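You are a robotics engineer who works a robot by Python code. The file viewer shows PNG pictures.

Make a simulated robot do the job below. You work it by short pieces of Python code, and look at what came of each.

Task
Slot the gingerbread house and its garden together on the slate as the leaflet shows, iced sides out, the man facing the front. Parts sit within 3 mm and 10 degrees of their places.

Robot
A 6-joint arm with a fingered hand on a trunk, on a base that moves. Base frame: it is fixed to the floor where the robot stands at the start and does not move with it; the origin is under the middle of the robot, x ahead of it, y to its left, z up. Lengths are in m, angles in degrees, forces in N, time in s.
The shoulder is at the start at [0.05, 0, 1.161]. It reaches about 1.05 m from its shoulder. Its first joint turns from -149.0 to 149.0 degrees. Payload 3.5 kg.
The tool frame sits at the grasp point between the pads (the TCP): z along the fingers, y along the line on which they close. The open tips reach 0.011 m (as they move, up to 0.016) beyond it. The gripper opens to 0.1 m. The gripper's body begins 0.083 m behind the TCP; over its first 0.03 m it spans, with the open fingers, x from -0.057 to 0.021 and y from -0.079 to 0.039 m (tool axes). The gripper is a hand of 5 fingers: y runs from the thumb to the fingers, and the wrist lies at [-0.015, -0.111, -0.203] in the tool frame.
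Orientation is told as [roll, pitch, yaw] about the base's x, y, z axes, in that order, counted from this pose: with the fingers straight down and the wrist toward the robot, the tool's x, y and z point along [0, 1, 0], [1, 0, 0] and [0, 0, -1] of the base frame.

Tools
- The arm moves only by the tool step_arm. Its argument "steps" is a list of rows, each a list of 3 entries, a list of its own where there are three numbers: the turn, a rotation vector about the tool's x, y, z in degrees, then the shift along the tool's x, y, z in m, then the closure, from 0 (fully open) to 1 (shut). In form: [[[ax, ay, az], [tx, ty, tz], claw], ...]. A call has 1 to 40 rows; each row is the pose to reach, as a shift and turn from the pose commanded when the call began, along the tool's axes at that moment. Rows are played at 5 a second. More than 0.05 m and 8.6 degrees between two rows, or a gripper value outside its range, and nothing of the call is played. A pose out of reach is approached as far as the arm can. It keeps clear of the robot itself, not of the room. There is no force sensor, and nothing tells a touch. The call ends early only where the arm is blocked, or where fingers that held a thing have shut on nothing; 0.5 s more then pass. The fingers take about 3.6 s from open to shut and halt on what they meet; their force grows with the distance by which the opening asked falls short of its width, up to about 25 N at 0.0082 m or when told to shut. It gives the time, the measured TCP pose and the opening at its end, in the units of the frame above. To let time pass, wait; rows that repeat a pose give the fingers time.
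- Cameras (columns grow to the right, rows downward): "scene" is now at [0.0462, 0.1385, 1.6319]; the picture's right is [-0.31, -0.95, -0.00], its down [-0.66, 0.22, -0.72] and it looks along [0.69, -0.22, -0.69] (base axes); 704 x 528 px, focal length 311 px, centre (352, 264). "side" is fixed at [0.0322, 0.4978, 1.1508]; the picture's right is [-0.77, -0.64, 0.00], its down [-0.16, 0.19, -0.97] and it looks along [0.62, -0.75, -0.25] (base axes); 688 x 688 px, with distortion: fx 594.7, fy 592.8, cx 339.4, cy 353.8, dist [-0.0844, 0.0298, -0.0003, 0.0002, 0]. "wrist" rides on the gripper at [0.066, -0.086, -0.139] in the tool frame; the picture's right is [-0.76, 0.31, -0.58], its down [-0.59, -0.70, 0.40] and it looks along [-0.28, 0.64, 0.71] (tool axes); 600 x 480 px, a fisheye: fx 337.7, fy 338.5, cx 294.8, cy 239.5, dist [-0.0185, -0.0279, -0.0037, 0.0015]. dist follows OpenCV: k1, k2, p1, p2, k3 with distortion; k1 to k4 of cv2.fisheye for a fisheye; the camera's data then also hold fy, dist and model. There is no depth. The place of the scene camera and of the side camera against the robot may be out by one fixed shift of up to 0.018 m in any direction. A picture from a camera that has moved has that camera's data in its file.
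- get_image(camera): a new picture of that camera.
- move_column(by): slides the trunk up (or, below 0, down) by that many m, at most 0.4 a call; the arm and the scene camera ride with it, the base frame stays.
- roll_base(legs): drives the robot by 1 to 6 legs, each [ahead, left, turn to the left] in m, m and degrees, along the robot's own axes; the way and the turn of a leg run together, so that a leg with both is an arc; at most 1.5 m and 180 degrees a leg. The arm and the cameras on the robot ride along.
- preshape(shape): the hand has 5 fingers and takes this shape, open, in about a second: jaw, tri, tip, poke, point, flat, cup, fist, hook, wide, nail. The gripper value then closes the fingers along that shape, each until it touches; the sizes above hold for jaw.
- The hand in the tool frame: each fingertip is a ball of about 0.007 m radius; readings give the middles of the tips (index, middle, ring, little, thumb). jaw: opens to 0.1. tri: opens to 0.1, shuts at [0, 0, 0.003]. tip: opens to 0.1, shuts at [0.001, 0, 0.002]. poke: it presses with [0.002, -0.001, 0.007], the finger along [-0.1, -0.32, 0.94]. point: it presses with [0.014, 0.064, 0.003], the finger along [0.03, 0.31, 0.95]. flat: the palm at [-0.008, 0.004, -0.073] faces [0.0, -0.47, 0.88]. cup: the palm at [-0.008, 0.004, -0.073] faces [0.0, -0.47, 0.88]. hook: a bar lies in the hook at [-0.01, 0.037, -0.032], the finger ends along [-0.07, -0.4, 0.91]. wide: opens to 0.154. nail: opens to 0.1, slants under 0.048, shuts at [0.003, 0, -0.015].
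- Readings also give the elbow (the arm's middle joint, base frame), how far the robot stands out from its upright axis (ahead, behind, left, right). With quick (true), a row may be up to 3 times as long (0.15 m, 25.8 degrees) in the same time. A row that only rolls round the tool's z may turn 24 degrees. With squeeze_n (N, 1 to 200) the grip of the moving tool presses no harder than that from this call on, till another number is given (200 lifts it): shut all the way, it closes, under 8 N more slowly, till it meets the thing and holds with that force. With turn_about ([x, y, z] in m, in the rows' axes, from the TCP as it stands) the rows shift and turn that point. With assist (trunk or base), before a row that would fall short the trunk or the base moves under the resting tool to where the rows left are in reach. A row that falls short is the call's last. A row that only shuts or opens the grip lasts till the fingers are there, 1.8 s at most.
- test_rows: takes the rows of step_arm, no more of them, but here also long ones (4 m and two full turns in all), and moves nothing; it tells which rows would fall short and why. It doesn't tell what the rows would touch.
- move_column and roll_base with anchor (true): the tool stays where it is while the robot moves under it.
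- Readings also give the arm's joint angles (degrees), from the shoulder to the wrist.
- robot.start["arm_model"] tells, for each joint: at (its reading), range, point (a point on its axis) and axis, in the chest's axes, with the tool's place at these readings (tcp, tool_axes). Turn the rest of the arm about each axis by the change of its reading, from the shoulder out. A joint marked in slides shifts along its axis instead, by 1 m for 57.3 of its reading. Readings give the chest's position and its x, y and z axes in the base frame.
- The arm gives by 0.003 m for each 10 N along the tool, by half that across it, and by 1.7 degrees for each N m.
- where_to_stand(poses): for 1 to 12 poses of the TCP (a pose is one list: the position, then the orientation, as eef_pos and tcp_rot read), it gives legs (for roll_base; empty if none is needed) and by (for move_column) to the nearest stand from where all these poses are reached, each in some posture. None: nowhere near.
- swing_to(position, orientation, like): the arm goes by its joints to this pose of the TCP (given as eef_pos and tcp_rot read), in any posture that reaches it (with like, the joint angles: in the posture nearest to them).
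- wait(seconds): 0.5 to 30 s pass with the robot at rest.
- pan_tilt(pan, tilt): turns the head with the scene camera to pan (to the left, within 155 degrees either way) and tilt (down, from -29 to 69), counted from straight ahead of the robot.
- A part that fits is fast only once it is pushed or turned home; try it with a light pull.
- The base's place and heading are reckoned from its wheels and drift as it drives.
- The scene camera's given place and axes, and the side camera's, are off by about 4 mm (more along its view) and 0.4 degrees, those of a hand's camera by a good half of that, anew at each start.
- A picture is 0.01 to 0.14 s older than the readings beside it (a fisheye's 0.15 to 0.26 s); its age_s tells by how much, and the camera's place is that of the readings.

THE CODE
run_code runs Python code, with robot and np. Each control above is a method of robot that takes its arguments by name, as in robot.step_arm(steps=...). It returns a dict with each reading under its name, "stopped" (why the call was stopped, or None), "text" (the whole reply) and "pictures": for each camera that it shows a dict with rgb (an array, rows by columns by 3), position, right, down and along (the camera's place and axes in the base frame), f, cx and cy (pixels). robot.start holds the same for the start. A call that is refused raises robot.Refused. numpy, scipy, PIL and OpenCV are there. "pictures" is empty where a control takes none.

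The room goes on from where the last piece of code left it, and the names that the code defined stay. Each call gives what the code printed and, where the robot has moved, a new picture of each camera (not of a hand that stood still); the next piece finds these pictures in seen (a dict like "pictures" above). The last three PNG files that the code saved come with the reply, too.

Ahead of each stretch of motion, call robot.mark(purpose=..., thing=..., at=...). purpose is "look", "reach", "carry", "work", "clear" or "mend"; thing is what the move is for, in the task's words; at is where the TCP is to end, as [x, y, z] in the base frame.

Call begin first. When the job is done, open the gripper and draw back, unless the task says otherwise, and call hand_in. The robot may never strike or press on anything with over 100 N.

Request:
begin()

```text
The code runs in /workdir/runs/start0.
clock: 0.0
eef_pos: [0.3725, -0.6468, 1.0973]
tcp_rot: [0.1, 0.0, 0.0]
finger_gap: 0.0999
shape: jaw
fingertips: [[0.0063, 0.0555, 0.0005], [-0.0109, 0.0568, 0.0046], [-0.0276, 0.0567, -0.0005], [-0.0428, 0.0524, -0.0207], [0.0001, -0.0584, 0.0033]]
joint angles: [72.2, 101.4, 0.0, 13.1, 35.0, -88.8, -69.0]
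elbow: [0.2328, -0.5668, 1.2805]
trunk travel left (down, up): [-0.656, 0.054]
robot x, y, heading: [0.0006, 0.0019, 0.0]
stands out: [0.444, 0.31, 0.31, 0.71]
chest position: [-0.0006, -0.0012, 1.1596]
chest axes: [[1.0, 0.0, 0.0], [0.0, 1.0, 0.0009], [0.0, -0.0009, 1.0]]
head pan, tilt: [-18.2, 43.8]
at 0 s; pictures: scene, wrist, side
```

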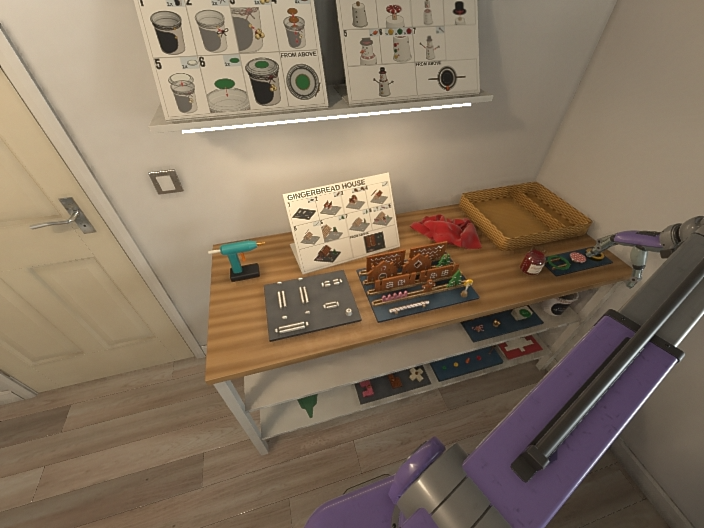

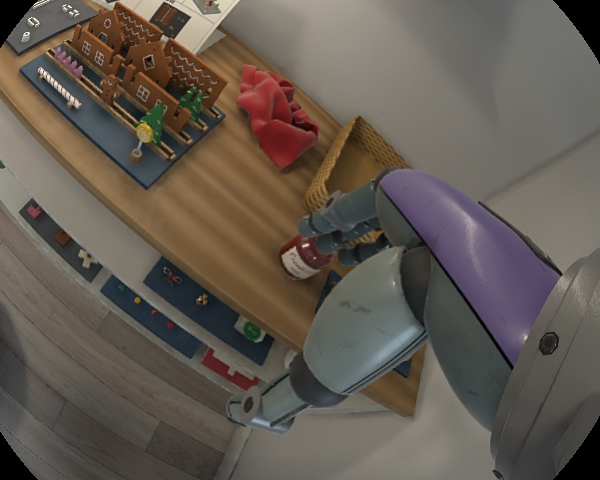

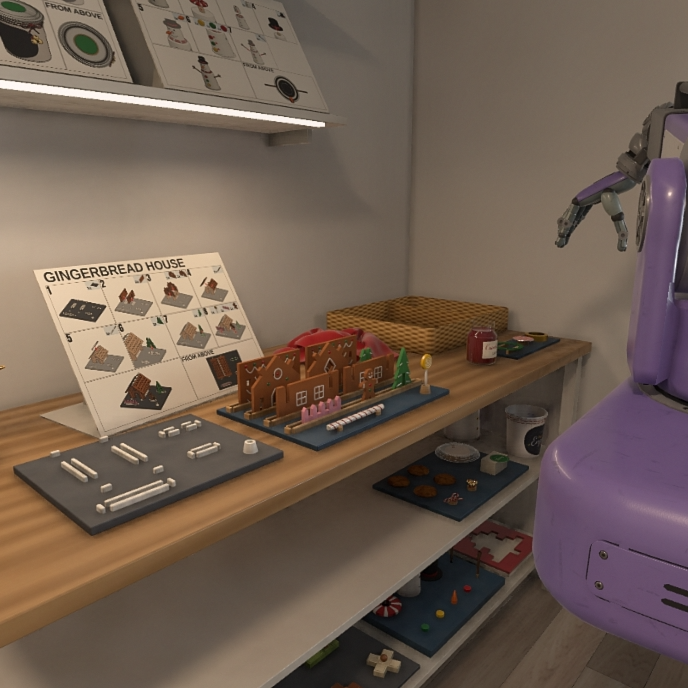

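```python
from PIL import Image
import cv2, json
print({k:v for k,v in robot.start.items() if k not in('pictures','text')})
for k,v in robot.start['pictures'].items():
    print(k,{a:b for a,b in v.items() if a!='rgb'})
def crop(p,box,s,name):
    im=Image.fromarray(p['rgb'] if isinstance(p,dict) else p).crop(box)
    im=im.resize((int(im.width*s),int(im.height*s)),Image.BICUBIC); im.save(name)
P=robot.start['pictures']
crop(P['side'],(20,240,290,450),5,'a.png')
crop(P['side'],(200,320,470,460),5,'b.png')
crop(P['side'],(0,400,300,540),4.5,'c.png')
```

```text
{'stopped': None, 'clock': 0.0, 'eef_pos': [0.3725, -0.6468, 1.0973], 'tcp_rot': [0.1, 0.0, 0.0], 'finger_gap': 0.0999, 'shape': 'jaw', 'fingertips': [[0.0063, 0.0555, 0.0005], [-0.0109, 0.0568, 0.0046], [-0.0276, 0.0567, -0.0005], [-0.0428, 0.0524, -0.0207], [0.0001, -0.0584, 0.0033]], 'joint angles': [72.2, 101.4, 0.0, 13.1, 35.0, -88.8, -69.0], 'elbow': [0.2328, -0.5668, 1.2805], 'trunk travel left (down, up)': [-0.656, 0.054], 'robot x, y, heading': [0.0006, 0.0019, 0.0], 'stands out': [0.444, 0.31, 0.31, 0.71], 'chest position': [-0.0006, -0.0012, 1.1596], 'chest axes': [[1.0, 0.0, 0.0], [0.0, 1.0, 0.0009], [0.0, -0.0009, 1.0]], 'head pan, tilt': [-18.2, 43.8], 'arm_model': {'at': [72.25, 101.43, 0.0, 13.08, 34.98, -88.77, -69.02], 'range': [[-147.0, 147.0], [38.0, 138.0], [0.0, 0.0], [0.0, 19.0], [-164.0, 164.0], [-115.0, 115.0], [-172.0, 172.0]], 'point': [[0.05, 0.0009, -0.1297], [0.05, 0.0011, 0.0003], [0.1576, -0.3349, 0.072], [0.2318, -0.5667, 0.1214], [0.2318, -0.5667, 0.1214], [0.2617, -0.66, 0.1413], [0.3008, -0.6601, 0.0894]], 'axis': [[0.0, -0.0009, -1.0], [-0.9524, -0.3049, 0.0003], [0.0, 0.0, 0.0], [0.2988, -0.9333, 0.1991], [0.2988, -0.9333, 0.1991], [-0.7457, -0.3586, -0.5616], [0.6018, -0.0007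, -0.7986]], 'slides': [False, False, False, True, False, False, False], 'tcp': [0.3729, -0.6452, -0.0616], 'tool_axes': [[0.0, 1.0, -0.0009], [1.0, 0.0, 0.0], [0.0, -0.0009, -1.0]]}}
scene {'position': array([0.0462, 0.1385, 1.6319]), 'right': array([-3.124e-01, -9.499e-01, -9.000e-04]), 'down': array([-0.6581,  0.2171, -0.721 ]), 'along': array([ 0.6851, -0.2247, -0.6929]), 'f': 311.0, 'cx': 352.0, 'cy': 264.0, 'age_s': 0.029}
wrist {'position': array([ 0.2868, -0.5808,  1.2371]), 'right': array([ 0.307 , -0.7576,  0.5761]), 'down': array([-0.7036, -0.5883, -0.3986]), 'along': array([ 0.6409, -0.2829, -0.7136]), 'f': 337.7, 'cx': 294.8, 'cy': 239.5, 'fy': 338.5, 'dist': array([-0.0185, -0.0279, -0.0037,  0.0015]), 'model': 'fisheye', 'age_s': 0.209}
side {'position': array([0.0322, 0.4978, 1.1508]), 'right': array([-0.7716, -0.6361,  0.    ]), 'down': array([-0.156 ,  0.1892, -0.9695]), 'along': array([ 0.6167, -0.7481, -0.2452]), 'f': 594.7, 'cx': 339.4, 'cy': 353.8, 'fy': 592.8, 'dist': array([-0.0844,  0.0298, -0.0003,  0.0002,  0.    ]), 'model': 'radial', 'age_s': 0.034}
at 0 s; pictures: a.png, b.png, c.png
```

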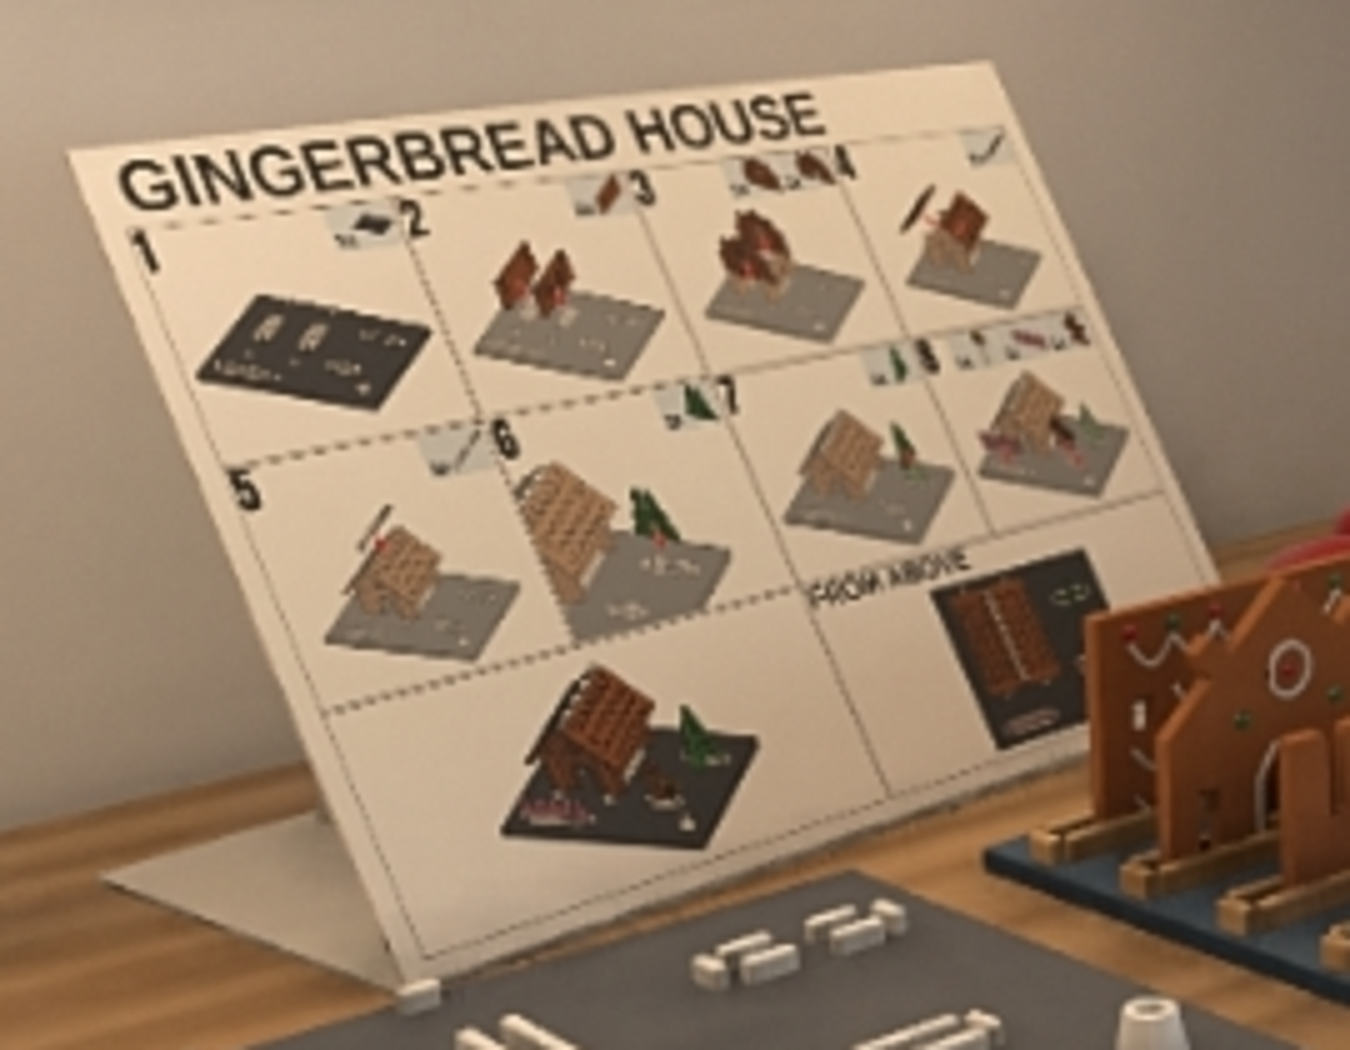

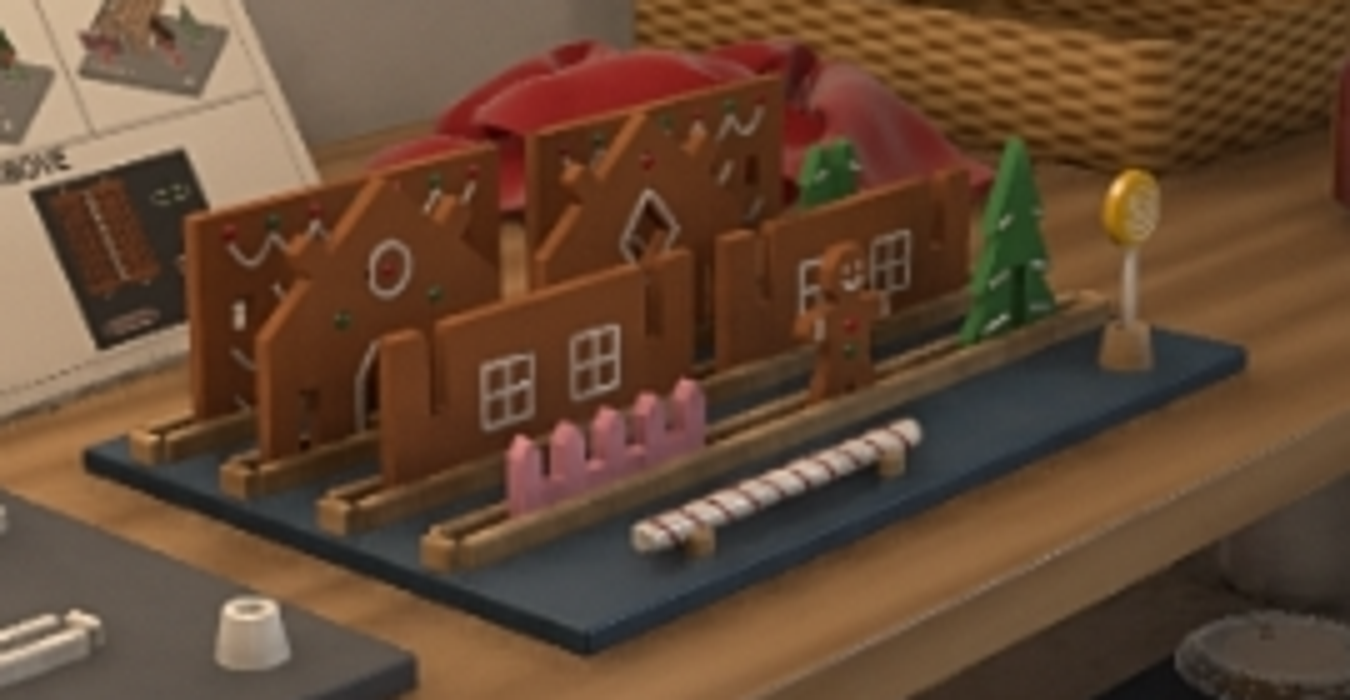

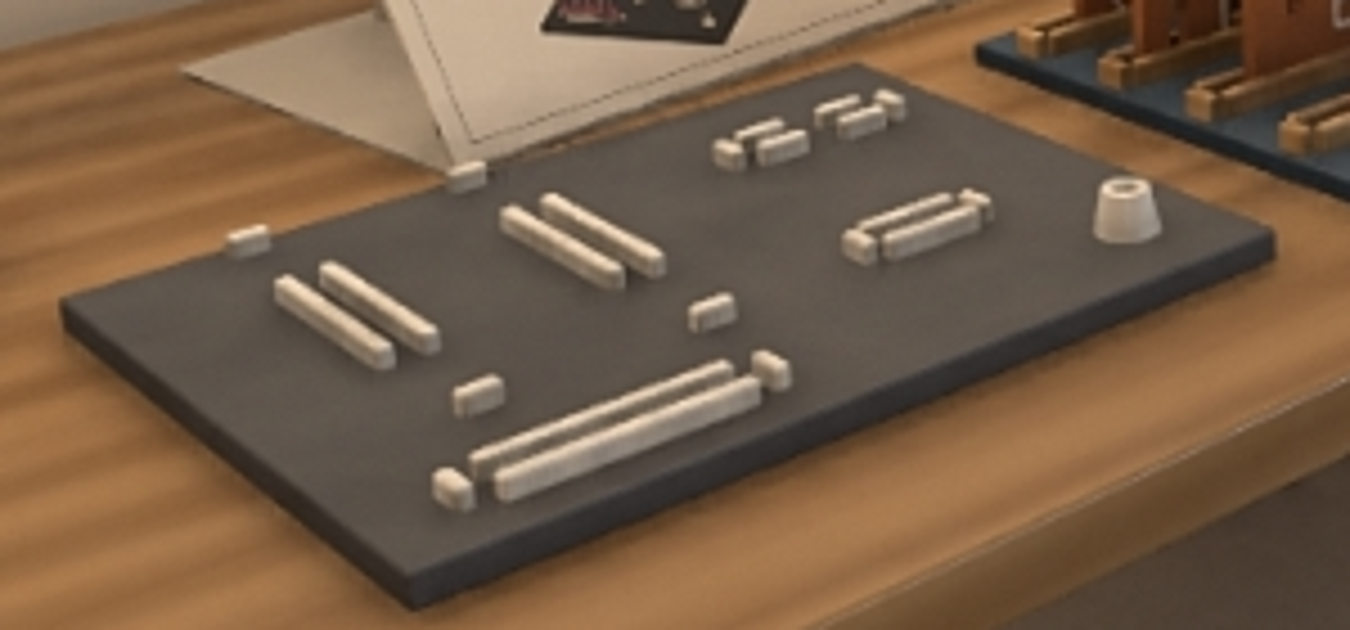

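```python
def avg(cam,n=8):
    ims=[]
    for i in range(n):
        r=robot.get_image(camera=cam); p=r['pictures'][cam]; ims.append(p['rgb'].astype(np.float32))
    q=dict(p); q['rgbf']=np.mean(ims,0); q['rgb']=np.clip(q['rgbf']+.5,0,255).astype(np.uint8); q['std']=np.std(ims,0).mean()
    q['r']={k:v for k,v in r.items() if k not in('pictures','text')}
    return q
import time
t=time.time()
S0={c:avg(c) for c in ('scene','side','wrist')}
print(time.time()-t,[S0[c]['std'] for c in S0], S0['wrist']['r'])
crop(S0['scene'],(250,160,500,350),5.4,'a.png')
crop(S0['wrist'],(0,0,250,200),5.4,'b.png')
```

```text
13.647823095321655 [np.float32(0.73132247), np.float32(0.69001395), np.float32(2.7116795)] {'stopped': None, 'taken': ''}
at 0 s; pictures: a.png, b.png
```

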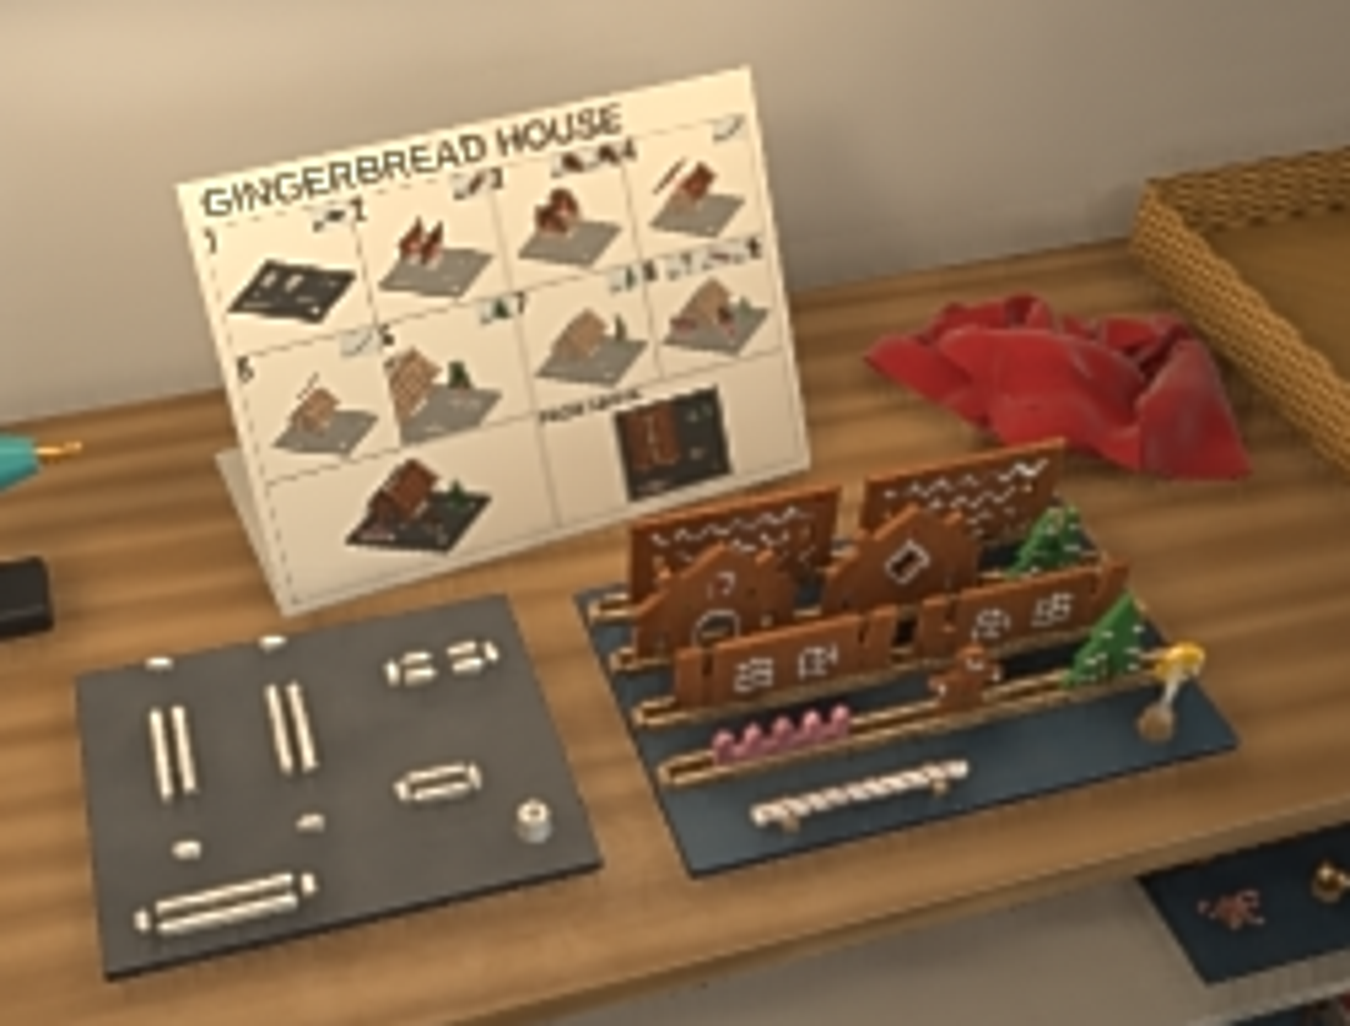

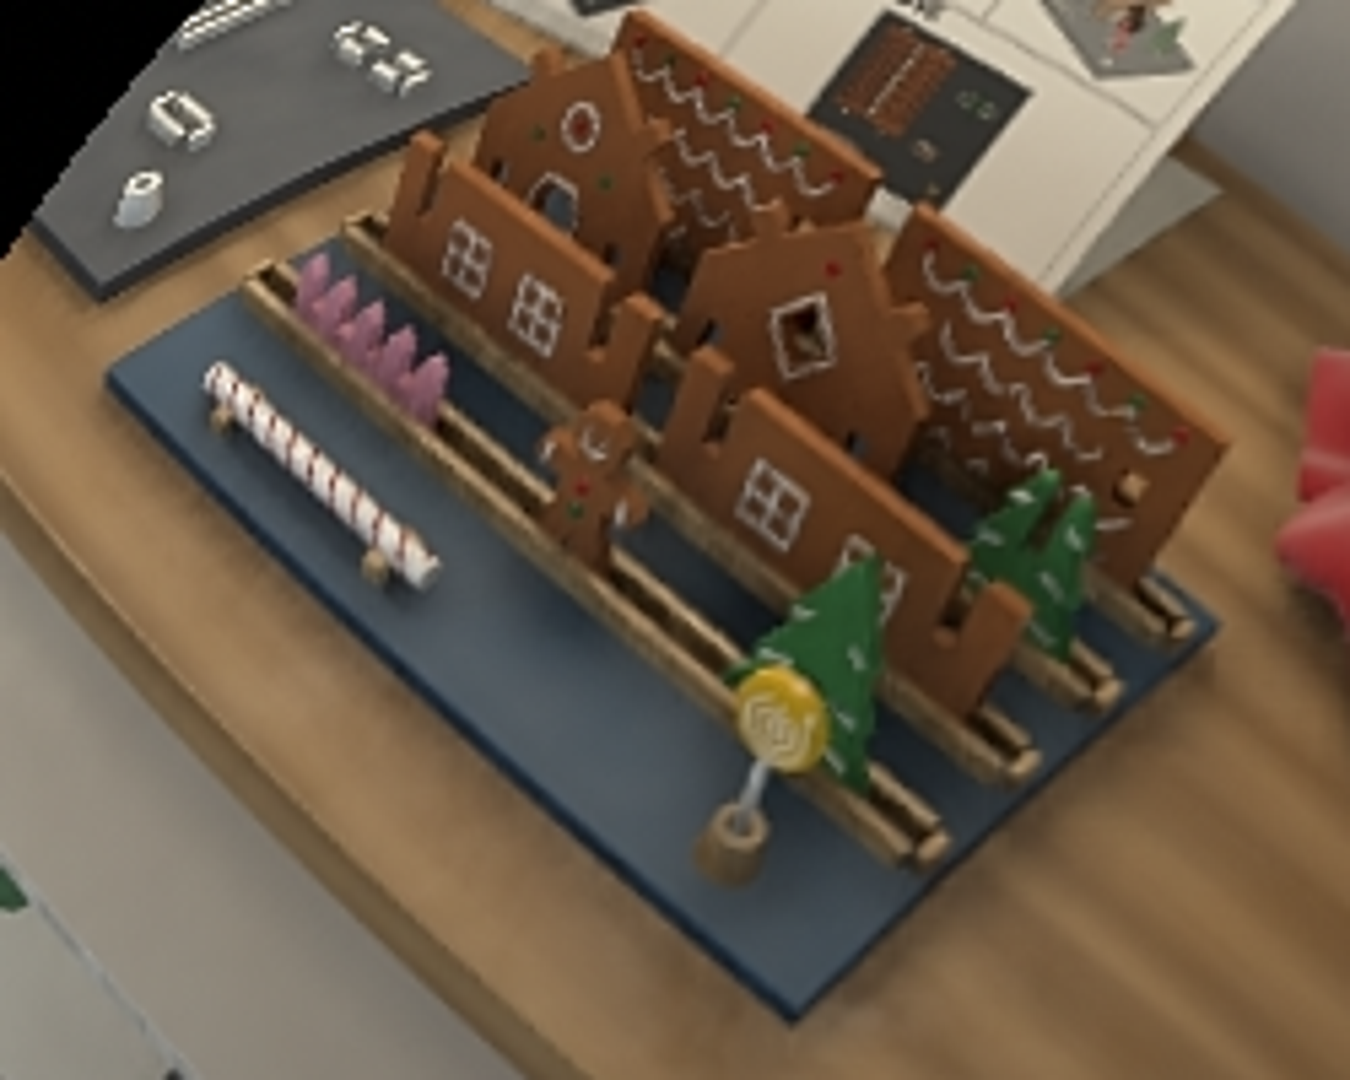

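```python
from scipy.spatial.transform import Rotation as Rot
from scipy.optimize import least_squares
from PIL import ImageDraw
np.set_printoptions(precision=4,suppress=True,linewidth=160)
def camR(p):
    R=np.array([p['right'],p['down'],p['along']],float)
    u,s,vt=np.linalg.svd(R); return u@vt
def proj(p,X):
    X=np.atleast_2d(np.asarray(X,float)); Y=(X-np.asarray(p['position']))@camR(p).T
    fx=p['f']; fy=p.get('fy',fx); m=p.get('model')
    if m=='fisheye':
        r=np.hypot(Y[:,0],Y[:,1])+1e-12; th=np.arctan2(r,Y[:,2]); k=p['dist']
        td=th*(1+k[0]*th**2+k[1]*th**4+k[2]*th**6+k[3]*th**8); x=Y[:,0]/r*td; y=Y[:,1]/r*td
    else:
        x=Y[:,0]/Y[:,2]; y=Y[:,1]/Y[:,2]
        if m=='radial':
            k1,k2,p1,p2,k3=p['dist']; r2=x*x+y*y; g=1+k1*r2+k2*r2**2+k3*r2**3
            x,y=x*g+2*p1*x*y+p2*(r2+2*x*x), y*g+p1*(r2+2*y*y)+2*p2*x*y
    return np.stack([fx*x+p['cx'],fy*y+p['cy']],1)
def ray(p,uv):
    uv=np.atleast_2d(np.asarray(uv,float)); fx=p['f']; fy=p.get('fy',fx); m=p.get('model')
    x=(uv[:,0]-p['cx'])/fx; y=(uv[:,1]-p['cy'])/fy
    if m=='fisheye':
        td=np.hypot(x,y)+1e-12; th=td.copy(); k=p['dist']
        for i in range(40): th=td/(1+k[0]*th**2+k[1]*th**4+k[2]*th**6+k[3]*th**8)
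        d=np.stack([x/td*np.sin(th),y/td*np.sin(th),np.cos(th)],1)
    else:
        if m=='radial':
            k1,k2,p1,p2,k3=p['dist']; x0,y0=x.copy(),y.copy()
            for i in range(30):
                r2=x*x+y*y; g=1+k1*r2+k2*r2**2+k3*r2**3
                x,y=(x0-2*p1*x*y-p2*(r2+2*x*x))/g,(y0-p1*(r2+2*y*y)-2*p2*x*y)/g
        d=np.stack([x,y,np.ones_like(x)],1); d/=np.linalg.norm(d,axis=1)[:,None]
    return d@camR(p)
def tri(obs):
    A=np.zeros((3,3)); b=np.zeros(3)
    for p,uv in obs:
        d=ray(p,uv)[0]; M=np.eye(3)-np.outer(d,d); A+=M; b+=M@np.asarray(p['position'])
    X=np.linalg.solve(A,b)
    return X,[np.round(proj(p,X)[0]-uv,1) for p,uv in obs]
def onz(p,uv,z):
    d=ray(p,uv); o=np.asarray(p['position']); return o+d*((z-o[2])/d[:,2])[:,None]
def un(box,s,uv): return np.array([box[0]+uv[0]/s-.5,box[1]+uv[1]/s-.5])
sc=lambda *uv:un((250,160),5.4,uv); wr=lambda *uv:un((0,0),5.4,uv); sb=lambda *uv:un((200,320),5,uv); s_c=lambda *uv:un((0,400),4.5,uv); sa=lambda *uv:un((20,240),5,uv)
A,B,C=S0['scene'],S0['side'],S0['wrist']
for n,o in dict(slFL=[(A,sc(106,972)),(B,s_c(412,577))],slFR=[(A,sc(602,860)),(B,s_c(1276,230)),(C,wr(98,287))],slBL=[(A,sc(76,677)),(B,s_c(60,300))],slBR=[(A,sc(507,593)),(B,s_c(858,63))],
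  cone=[(A,sc(533,810)),(B,s_c(1125,186)),(C,wr(147,184))],
  trFL=[(A,sc(694,873)),(B,sb(587,634)),(C,wr(106,372))],trFR=[(A,sc(1238,742)),(B,sb(1246,347)),(C,wr(795,1012))],
  tree=[(A,sc(1131,594)),(B,sb(1014,140)),(C,wr(870,560))],lolly=[(A,sc(1181,660)),(B,sb(1131,208)),(C,wr(783,720))],
  roofL=[(A,sc(630,523)),(B,sb(190,215)),(C,wr(634,12))],roofR=[(A,sc(1064,440)),(B,sb(781,76)),(C,wr(1228,442))],
  leafTL=[(A,sc(176,185)),(B,sa(68,152))],leafTR=[(A,sc(749,67)),(B,sa(990,61))],leafBL=[(A,sc(285,614)),(B,sa(408,990))],
  ).items():
    print(n,*tri(o)); 
    if len(o)==3: print('    2:',*tri(o[:2]))
```

```text
slFL [0.6349 0.2167 0.792 ] [array([0.1, 0.1]), array([-0.4, -0.1])]
slFR [ 0.6104 -0.0732  0.8053] [array([-1.1,  0.5]), array([-0.3, -3.7]), array([-0.4,  2.3])]
    2: [ 0.6174 -0.0799  0.7953] [array([0.1, 0.1]), array([-0.3, -0.1])]
slBL [0.8733 0.207  0.7928] [array([-0.2, -0.1]), array([0.6, 0.2])]
slBR [ 0.8578 -0.0925  0.794 ] [array([-0.1, -0.1]), array([0.3, 0.1])]
cone [ 0.6488 -0.0426  0.8203] [array([-1. ,  0.2]), array([-0.5, -3.8]), array([-0.7,  2.5])]
    2: [ 0.655  -0.0481  0.8111] [array([0.1, 0.1]), array([-0.3, -0.1])]
trFL [ 0.5876 -0.1228  0.8019] [array([-1.3,  0.2]), array([ 0.1, -3.5]), array([-0.4,  2.7])]
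    2: [ 0.594  -0.1303  0.7918] [array([-0.1, -0.1]), array([0.2, 0.1])]
trFR [ 0.5754 -0.4978  0.7993] [array([-0.4, -0.2]), array([-0.4, -0.8]), array([-0.6,  1.7])]
    2: [ 0.5758 -0.5004  0.7969] [array([-0., -0.]), array([0., 0.])]
tree [ 0.6468 -0.4381  0.8855] [array([-0.9, -0.3]), array([ 0. , -1.8]), array([-1. ,  2.9])]
    2: [ 0.65   -0.4445  0.8799] [array([-0.2, -0.2]), array([0.4, 0.1])]
lolly [ 0.6021 -0.4516  0.8634] [array([-1. ,  0.2]), array([-0.2, -2. ]), array([-0.4,  2.7])]
    2: [ 0.6065 -0.4601  0.8569] [array([-0., -0.]), array([0., 0.])]
roofL [ 0.8067 -0.1616  0.8863] [array([-0.6, -0.2]), array([-0.1, -2.5]), array([-1.1,  2.3])]
    2: [ 0.8113 -0.1657  0.8801] [array([-0., -0.]), array([0.1, 0. ])]
roofR [ 0.7942 -0.4789  0.8848] [array([-0.5, -0.3]), array([-0.7, -2.3]), array([-1.7,  3.1])]
    2: [ 0.798  -0.4852  0.8783] [array([0.1, 0.1]), array([-0.2, -0.1])]
leafTL [1.0409 0.0728 1.0493] [array([-0.2, -0.1]), array([0.4, 0.2])]
leafTR [ 1.0726 -0.346   1.0498] [array([-0.3, -0.3]), array([0.7, 0.4])]
leafBL [0.893  0.0599 0.7867] [array([0., 0.]), array([-0.1, -0. ])]
at 0 s; pictures: none, as the robot has not moved
```

```python
crop(S0['side'],(540,90,688,270),6,'a.png')
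crop(S0['wrist'],(200,140,600,480),3,'b.png')
# rectify leaflet from side
def rectify(p,O,U,V,w,h,res,name=None,key='rgb',interp=cv2.INTER_CUBIC):
    u,v=np.meshgrid((np.arange(int(w/res))+.5)*res,(np.arange(int(h/res))+.5)*res)
    X=np.asarray(O)+u.reshape(-1,1)*np.asarray(U)+v.reshape(-1,1)*np.asarray(V)
    uv=proj(p,X).astype(np.float32).reshape(u.shape+(2,))
    im=cv2.remap(p[key],uv[...,0],uv[...,1],interp)
    if name: Image.fromarray(im).save(name)
    return im
TL=np.array([1.0409,0.0728,1.0493]);TR=np.array([1.0726,-0.346,1.0498]);BL=np.array([0.893,0.0599,0.7867])
nrm=lambda v:np.asarray(v,float)/np.linalg.norm(v)
_=rectify(S0['side'],TL,nrm(TR-TL),nrm(BL-TL),.42,.30,.00028,'c.png',interp=cv2.INTER_LANCZOS4)
```

```text
at 0 s; pictures: a.png, b.png, c.png
```

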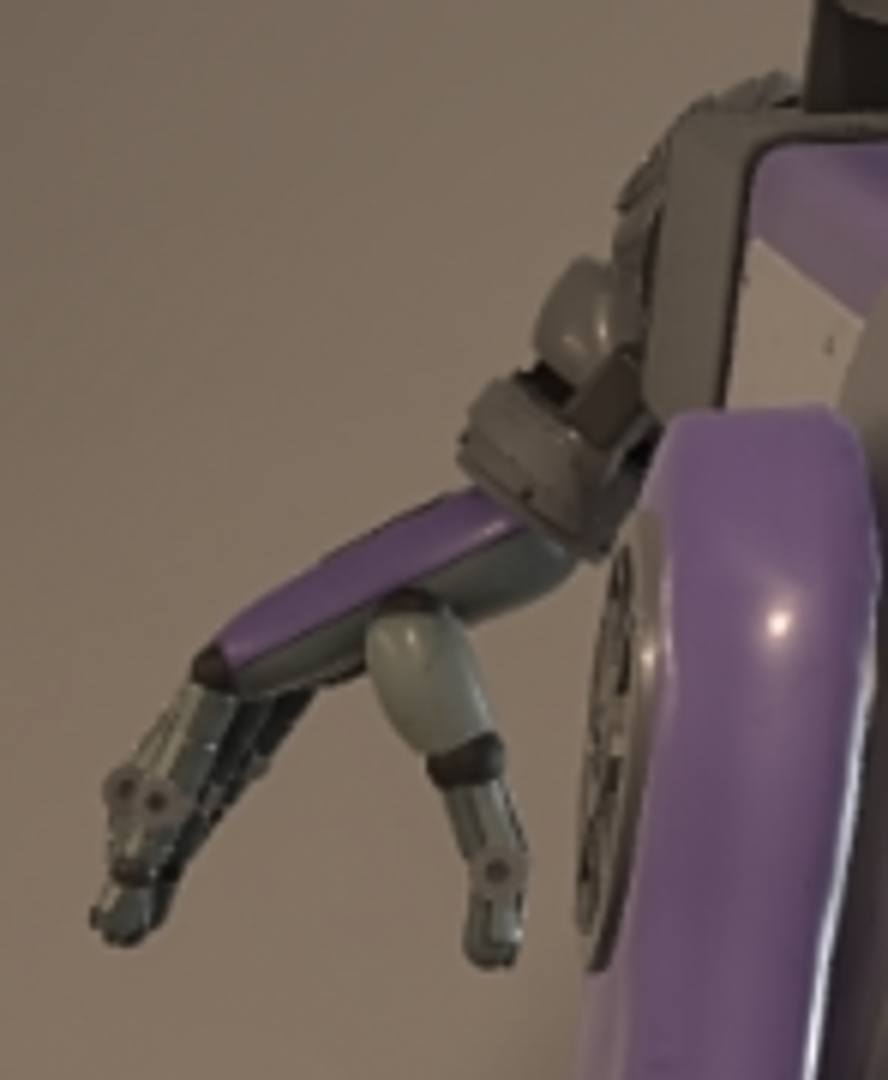

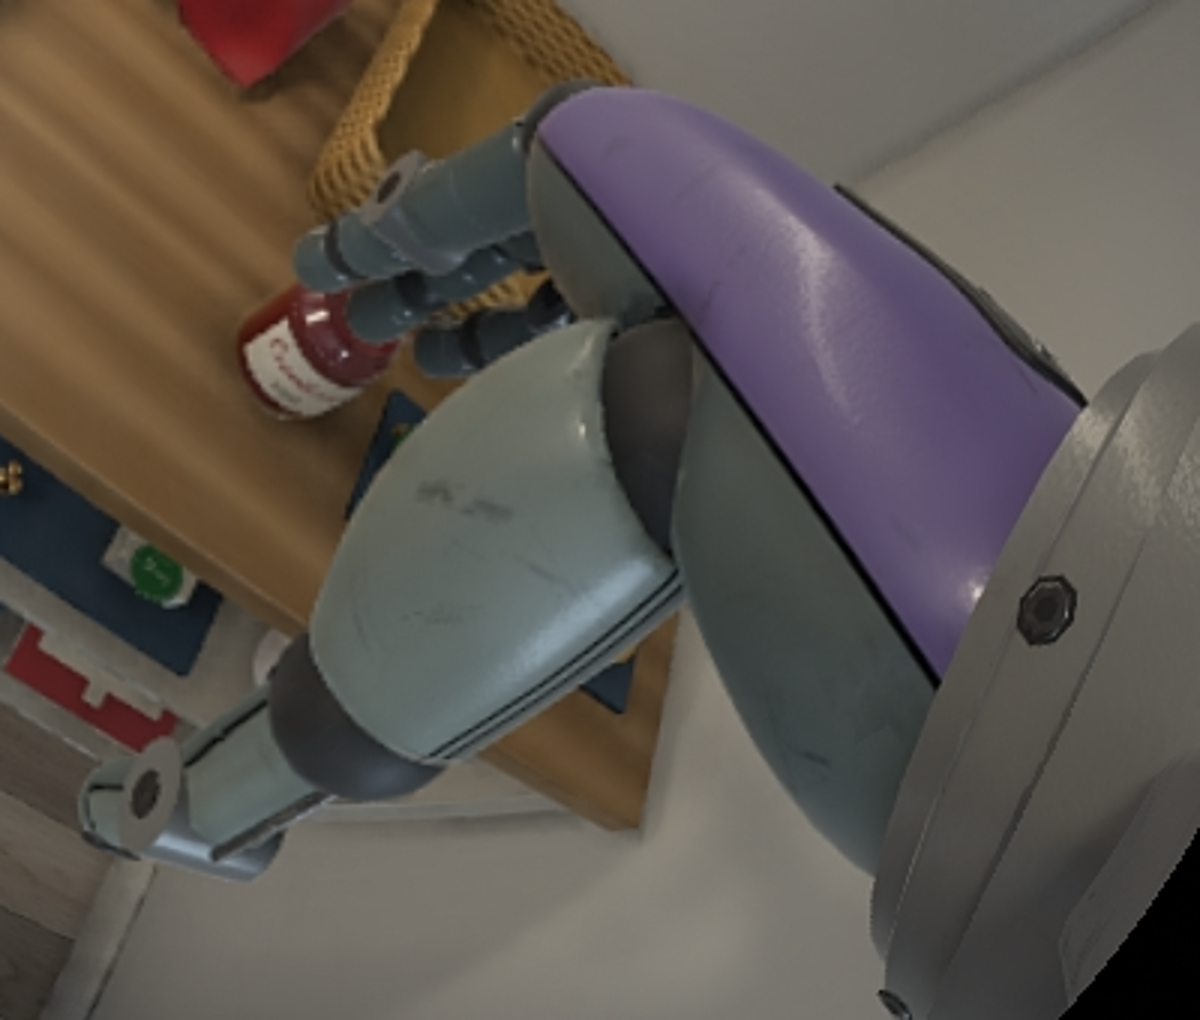

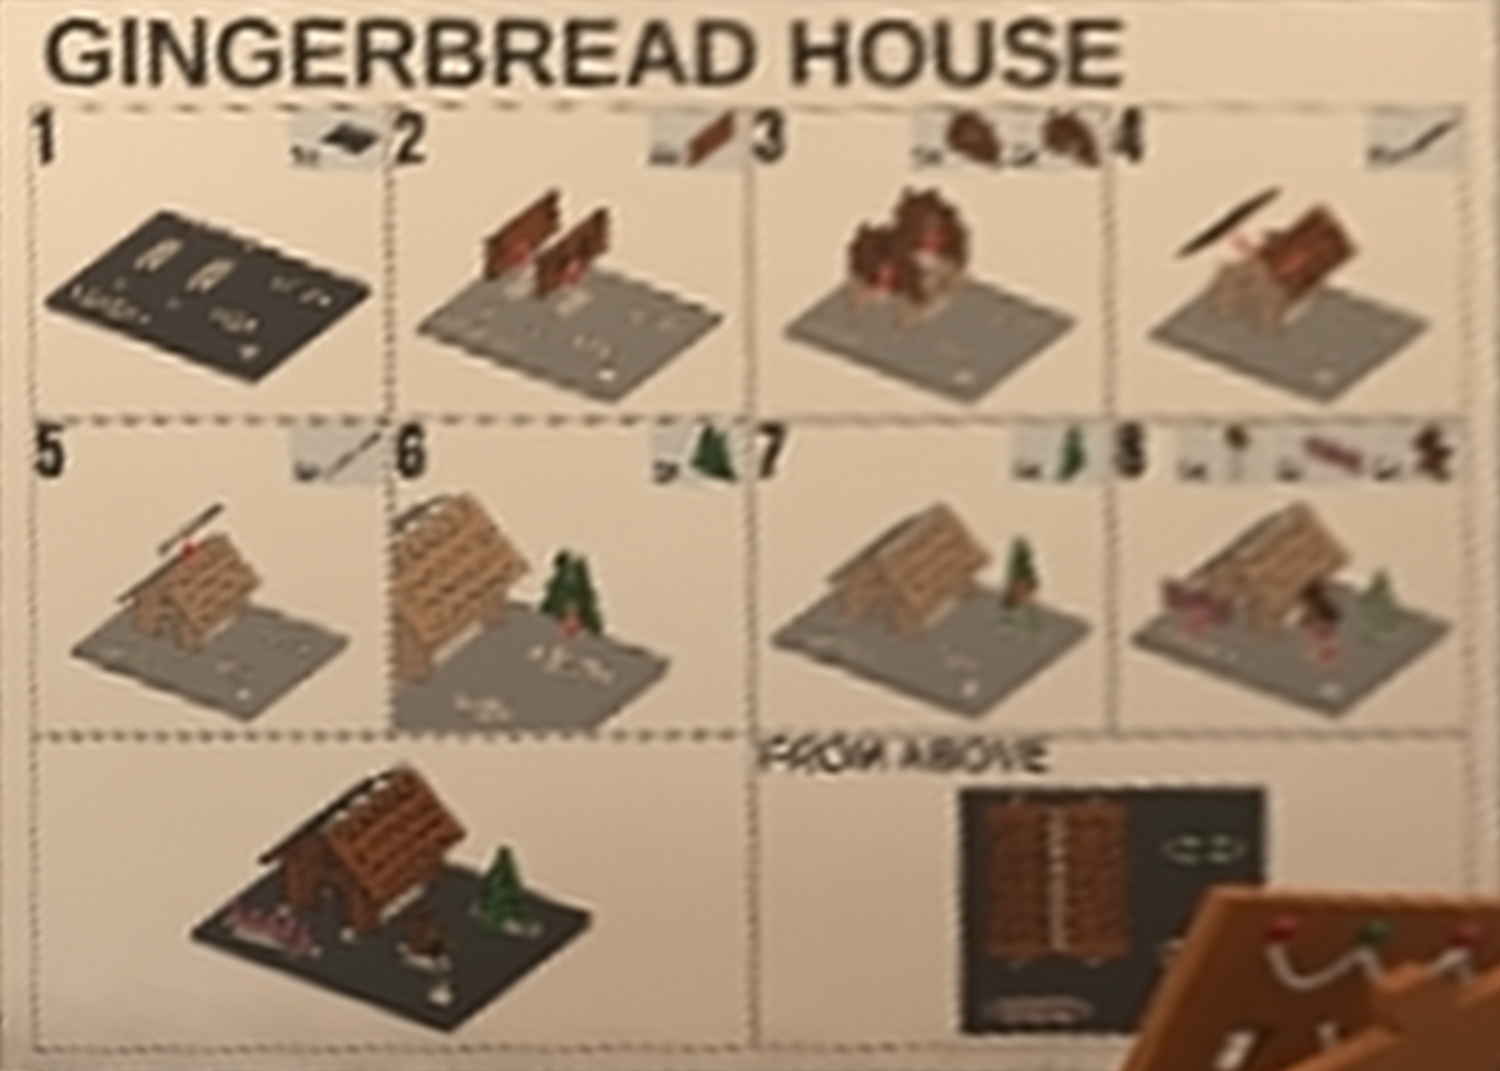

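```python
AM=robot.start['arm_model']
R0=np.array([[0,1,0],[1,0,0],[0,0,-1.]]).T
def RV(v): return Rot.from_rotvec(np.radians(v)).as_matrix()
def Rx(a): return RV([a,0,0])
def Ry(a): return RV([0,a,0])
def Rz(a): return RV([0,0,a])
def rpy2R(r): return Rot.from_euler('xyz',r,degrees=True).as_matrix()@R0
def R2rpy(R): return Rot.from_matrix(R@R0.T).as_euler('xyz',degrees=True)
def rv(R): return np.degrees(Rot.from_matrix(R).as_rotvec())
def T_(p,R=np.eye(3)):
    T=np.eye(4); T[:3,:3]=R; T[:3,3]=p; return T
inv=np.linalg.inv
def ap(T,X): return np.asarray(X,float)@T[:3,:3].T+T[:3,3]
def fk(q):
    T=np.eye(4)
    for i in range(7):
        a=np.array(AM['axis'][i]); p=np.array(AM['point'][i]); d=q[i]-AM['at'][i]
        if not a.any(): continue
        a=nrm(a)
        if AM['slides'][i]: T=T@T_(a*d/57.2958)
        else: R=RV(a*d); T=T@T_(p-R@p,R)
    return T@T_(AM['tcp'],np.array(AM['tool_axes']).T)
WC=ap(inv(fk(AM['at'])),AM['point'][5]); HA=np.array(AM['tool_axes'])@np.array(AM['axis'][6]); print(WC,HA)
def reach(T,sh):
    d=ap(T,WC)-np.asarray(sh); L=np.linalg.norm(d); d=d/L
    return round(L,3), round(np.degrees(np.arccos(d@(T[:3,:3]@HA))),1), round(np.degrees(np.arcsin(d[2])),1)
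L0=np.linalg.norm(np.array(AM['point'][5])-AM['point'][1]); print('L range',L0-13.08/57.3,L0+(19-13.08)/57.3)
for n,o in dict(g1=[(A,sc(720,546)),(B,sb(378,178)),(C,wr(618,55))],g2=[(A,sc(912,508)),(B,sb(643,113)),(C,wr(862,224))]).items(): print(n,*tri(o),*tri(o[:2]))
for sh in ([.13,0,1.21],[.15,0,1.21],[.15,.05,1.21],[.17,.05,1.21],[.15,0,1.16]):
    print(sh)
    for t in (0,15,25,35):
        print('  ',t,[reach(T_([.745,-.335,z],Rz(-3)@Rx(-t)@Rz(180)@R0),sh) for z in(.885,.92,1.0)])
    print('   other',reach(T_([.72,.12,.885],Rz(-3)@R0),sh),reach(T_([.72,.12,.95],Rz(-3)@R0),sh),reach(T_([.70,-.23,.95],Rz(-3)@R0),sh))
print(onz(A,[[205,381],[640,277]],.787))
```

```text
[-0.015  -0.1112 -0.2029] [0.     0.6018 0.7986]
L range 0.48007166233757115 0.8116597949728241
g1 [ 0.7552 -0.2031  0.9003] [array([-0.7, -0.4]), array([-0.2, -2.7]), array([-1.5,  2.9])] [ 0.7589 -0.2074  0.8938] [array([-0.1, -0.1]), array([0.2, 0.1])]
g2 [ 0.75   -0.3371  0.9   ] [array([-0.4, -0.5]), array([-0.7, -2.3]), array([-2. ,  3.2])] [ 0.7518 -0.3407  0.8946] [array([0.1, 0.1]), array([-0.1, -0.1])]
[0.13, 0, 1.21]
   0 [(np.float64(0.806), np.float64(115.7), np.float64(-8.7)), (np.float64(0.801), np.float64(118.1), np.float64(-6.2)), (np.float64(0.797), np.float64(123.6), np.float64(-0.5))]
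   15 [(np.float64(0.791), np.float64(112.0), np.float64(-9.7)), (np.float64(0.785), np.float64(114.3), np.float64(-7.2)), (np.float64(0.779), np.float64(119.6), np.float64(-1.3))]
   25 [(np.float64(0.784), np.float64(110.3), np.float64(-10.8)), (np.float64(0.778), np.float64(112.4), np.float64(-8.3)), (np.float64(0.771), np.float64(117.4), np.float64(-2.4))]
   35 [(np.float64(0.781), np.float64(109.3), np.float64(-12.4)), (np.float64(0.774), np.float64(111.3), np.float64(-9.8)), (np.float64(0.765), np.float64(115.8), np.float64(-3.9))]
   other (np.float64(0.506), np.float64(41.1), np.float64(-14.0)) (np.float64(0.494), np.float64(48.2), np.float64(-6.6)) (np.float64(0.52), np.float64(50.8), np.float64(-6.3))
[0.15, 0, 1.21]
   0 [(np.float64(0.788), np.float64(115.4), np.float64(-8.9)), (np.float64(0.783), np.float64(117.8), np.float64(-6.4)), (np.float64(0.778), np.float64(123.5), np.float64(-0.5))]
   15 [(np.float64(0.772), np.float64(111.6), np.float64(-9.9)), (np.float64(0.767), np.float64(113.9), np.float64(-7.3)), (np.float64(0.761), np.float64(119.3), np.float64(-1.3))]
   25 [(np.float64(0.766), np.float64(109.8), np.float64(-11.1)), (np.float64(0.76), np.float64(112.0), np.float64(-8.5)), (np.float64(0.752), np.float64(117.1), np.float64(-2.5))]
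   35 [(np.float64(0.762), np.float64(108.8), np.float64(-12.7)), (np.float64(0.755), np.float64(110.8), np.float64(-10.1)), (np.float64(0.746), np.float64(115.5), np.float64(-4.0))]
   other (np.float64(0.487), np.float64(40.7), np.float64(-14.5)) (np.float64(0.475), np.float64(48.0), np.float64(-6.9)) (np.float64(0.502), np.float64(51.0), np.float64(-6.5))
[0.15, 0.05, 1.21]
   0 [(np.float64(0.81), np.float64(114.8), np.float64(-8.7)), (np.float64(0.805), np.float64(117.1), np.float64(-6.2)), (np.float64(0.801), np.float64(122.6), np.float64(-0.5))]
   15 [(np.float64(0.791), np.float64(110.3), np.float64(-9.7)), (np.float64(0.786), np.float64(112.6), np.float64(-7.2)), (np.float64(0.78), np.float64(117.8), np.float64(-1.3))]
   25 [(np.float64(0.783), np.float64(108.2), np.float64(-10.9)), (np.float64(0.777), np.float64(110.3), np.float64(-8.3)), (np.float64(0.769), np.float64(115.2), np.float64(-2.4))]
   35 [(np.float64(0.778), np.float64(106.8), np.float64(-12.4)), (np.float64(0.771), np.float64(108.7), np.float64(-9.9)), (np.float64(0.761), np.float64(113.2), np.float64(-3.9))]
   other (np.float64(0.478), np.float64(39.1), np.float64(-14.8)) (np.float64(0.466), np.float64(46.8), np.float64(-7.0)) (np.float64(0.528), np.float64(53.0), np.float64(-6.2))
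[0.17, 0.05, 1.21]
   0 [(np.float64(0.792), np.float64(114.4), np.float64(-8.9)), (np.float64(0.788), np.float64(116.8), np.float64(-6.3)), (np.float64(0.783), np.float64(122.3), np.float64(-0.5))]
   15 [(np.float64(0.773), np.float64(109.9), np.float64(-9.9)), (np.float64(0.768), np.float64(112.2), np.float64(-7.3)), (np.float64(0.762), np.float64(117.5), np.float64(-1.3))]
   25 [(np.float64(0.765), np.float64(107.6), np.float64(-11.1)), (np.float64(0.759), np.float64(109.8), np.float64(-8.5)), (np.float64(0.751), np.float64(114.8), np.float64(-2.5))]
   35 [(np.float64(0.759), np.float64(106.2), np.float64(-12.7)), (np.float64(0.753), np.float64(108.2), np.float64(-10.1)), (np.float64(0.743), np.float64(112.7), np.float64(-4.0))]
   other (np.float64(0.459), np.float64(38.5), np.float64(-15.4)) (np.float64(0.446), np.float64(46.5), np.float64(-7.4)) (np.float64(0.512), np.float64(53.3), np.float64(-6.4))
[0.15, 0, 1.16]
   0 [(np.float64(0.782), np.float64(118.9), np.float64(-5.3)), (np.float64(0.779), np.float64(121.4), np.float64(-2.7)), (np.float64(0.78), np.float64(127.0), np.float64(3.2))]
   15 [(np.float64(0.765), np.float64(114.9), np.float64(-6.2)), (np.float64(0.762), np.float64(117.3), np.float64(-3.6)), (np.float64(0.761), np.float64(122.7), np.float64(2.4))]
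   25 [(np.float64(0.757), np.float64(113.0), np.float64(-7.4)), (np.float64(0.754), np.float64(115.2), np.float64(-4.8)), (np.float64(0.751), np.float64(120.3), np.float64(1.3))]
   35 [(np.float64(0.753), np.float64(111.7), np.float64(-9.0)), (np.float64(0.748), np.float64(113.7), np.float64(-6.3)), (np.float64(0.744), np.float64(118.4), np.float64(-0.2))]
   other (np.float64(0.477), np.float64(46.3), np.float64(-8.7)) (np.float64(0.471), np.float64(53.9), np.float64(-0.9)) (np.float64(0.499), np.float64(56.4), np.float64(-0.8))
[[ 0.5592  0.4068  0.787 ]
 [ 0.476  -1.1399  0.787 ]]
at 0 s; pictures: none, as the robot has not moved
```

```python
robot.mark(purpose='reach',thing='side wall',at=[0.70,-0.23,0.85])
def brief(r):
    print({k:r[k] for k in ('stopped','clock','eef_pos','tcp_rot','finger_gap','fingertips','joint angles','robot x, y, heading','chest position') if k in r})
r=robot.roll_base(legs=[[0.085,0,0]]); brief(r)
r=robot.move_column(by=0.05); brief(r)
r=robot.preshape(shape='tri'); brief(r); print(r['text'])
LAST=r
```

```text
{'stopped': None, 'clock': 1.4, 'eef_pos': [0.4592, -0.6466, 1.0976], 'tcp_rot': [0.1, 0.0, 0.1], 'finger_gap': 0.0999, 'fingertips': [[0.0063, 0.0555, 0.0005], [-0.0109, 0.0568, 0.0046], [-0.0276, 0.0567, -0.0005], [-0.0428, 0.0524, -0.0207], [0.0001, -0.0584, 0.0033]], 'joint angles': [72.2, 101.4, 0.0, 13.1, 35.0, -88.8, -69.0], 'robot x, y, heading': [0.0852, -0.004, 0.3], 'chest position': [0.0862, -0.0009, 1.1616]}
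{'stopped': None, 'clock': 2.7, 'eef_pos': [0.4596, -0.6467, 1.1474], 'tcp_rot': [0.1, 0.0, 0.1], 'finger_gap': 0.0999, 'fingertips': [[0.0063, 0.0555, 0.0005], [-0.0109, 0.0568, 0.0046], [-0.0276, 0.0567, -0.0005], [-0.0428, 0.0524, -0.0207], [0.0001, -0.0584, 0.0033]], 'joint angles': [72.2, 101.6, 0.0, 13.1, 35.0, -88.9, -68.9], 'robot x, y, heading': [0.0849, -0.004, 0.3], 'chest position': [0.0847, -0.0006, 1.2101]}
{'stopped': None, 'clock': 3.6, 'eef_pos': [0.4599, -0.6468, 1.1472], 'tcp_rot': [0.1, 0.0, 0.0], 'finger_gap': 0.0999, 'fingertips': [[0.0073, 0.0551, -0.0003], [-0.0094, 0.0574, 0.0042], [-0.0238, -0.0159, -0.0347], [-0.0352, -0.0139, -0.042], [0.0001, -0.0584, 0.0033]], 'joint angles': [72.2, 101.5, 0.0, 13.1, 35.0, -88.9, -68.9], 'robot x, y, heading': [0.085, -0.004, 0.3], 'chest position': [0.0847, -0.0006, 1.2101]}
clock: 3.6
eef_pos: [0.4599, -0.6468, 1.1472]
tcp_rot: [0.1, 0.0, 0.0]
finger_gap: 0.0999
shape: tri
fingertips: [[0.0073, 0.0551, -0.0003], [-0.0094, 0.0574, 0.0042], [-0.0238, -0.0159, -0.0347], [-0.0352, -0.0139, -0.042], [0.0001, -0.0584, 0.0033]]
joint angles: [72.2, 101.5, 0.0, 13.1, 35.0, -88.9, -68.9]
elbow: [0.3188, -0.5685, 1.3302]
trunk travel left (down, up): [-0.706, 0.004]
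robot x, y, heading: [0.085, -0.004, 0.3]
stands out: [0.444, 0.318, 0.31, 0.711]
chest position: [0.0847, -0.0006, 1.2101]
chest axes: [[1.0, 0.0009, 0.0], [-0.0009, 1.0, 0.0009], [0.0, -0.0009, 1.0]]
head pan, tilt: [-18.2, 43.8]
at 4 s; pictures: scene, wrist, side
```

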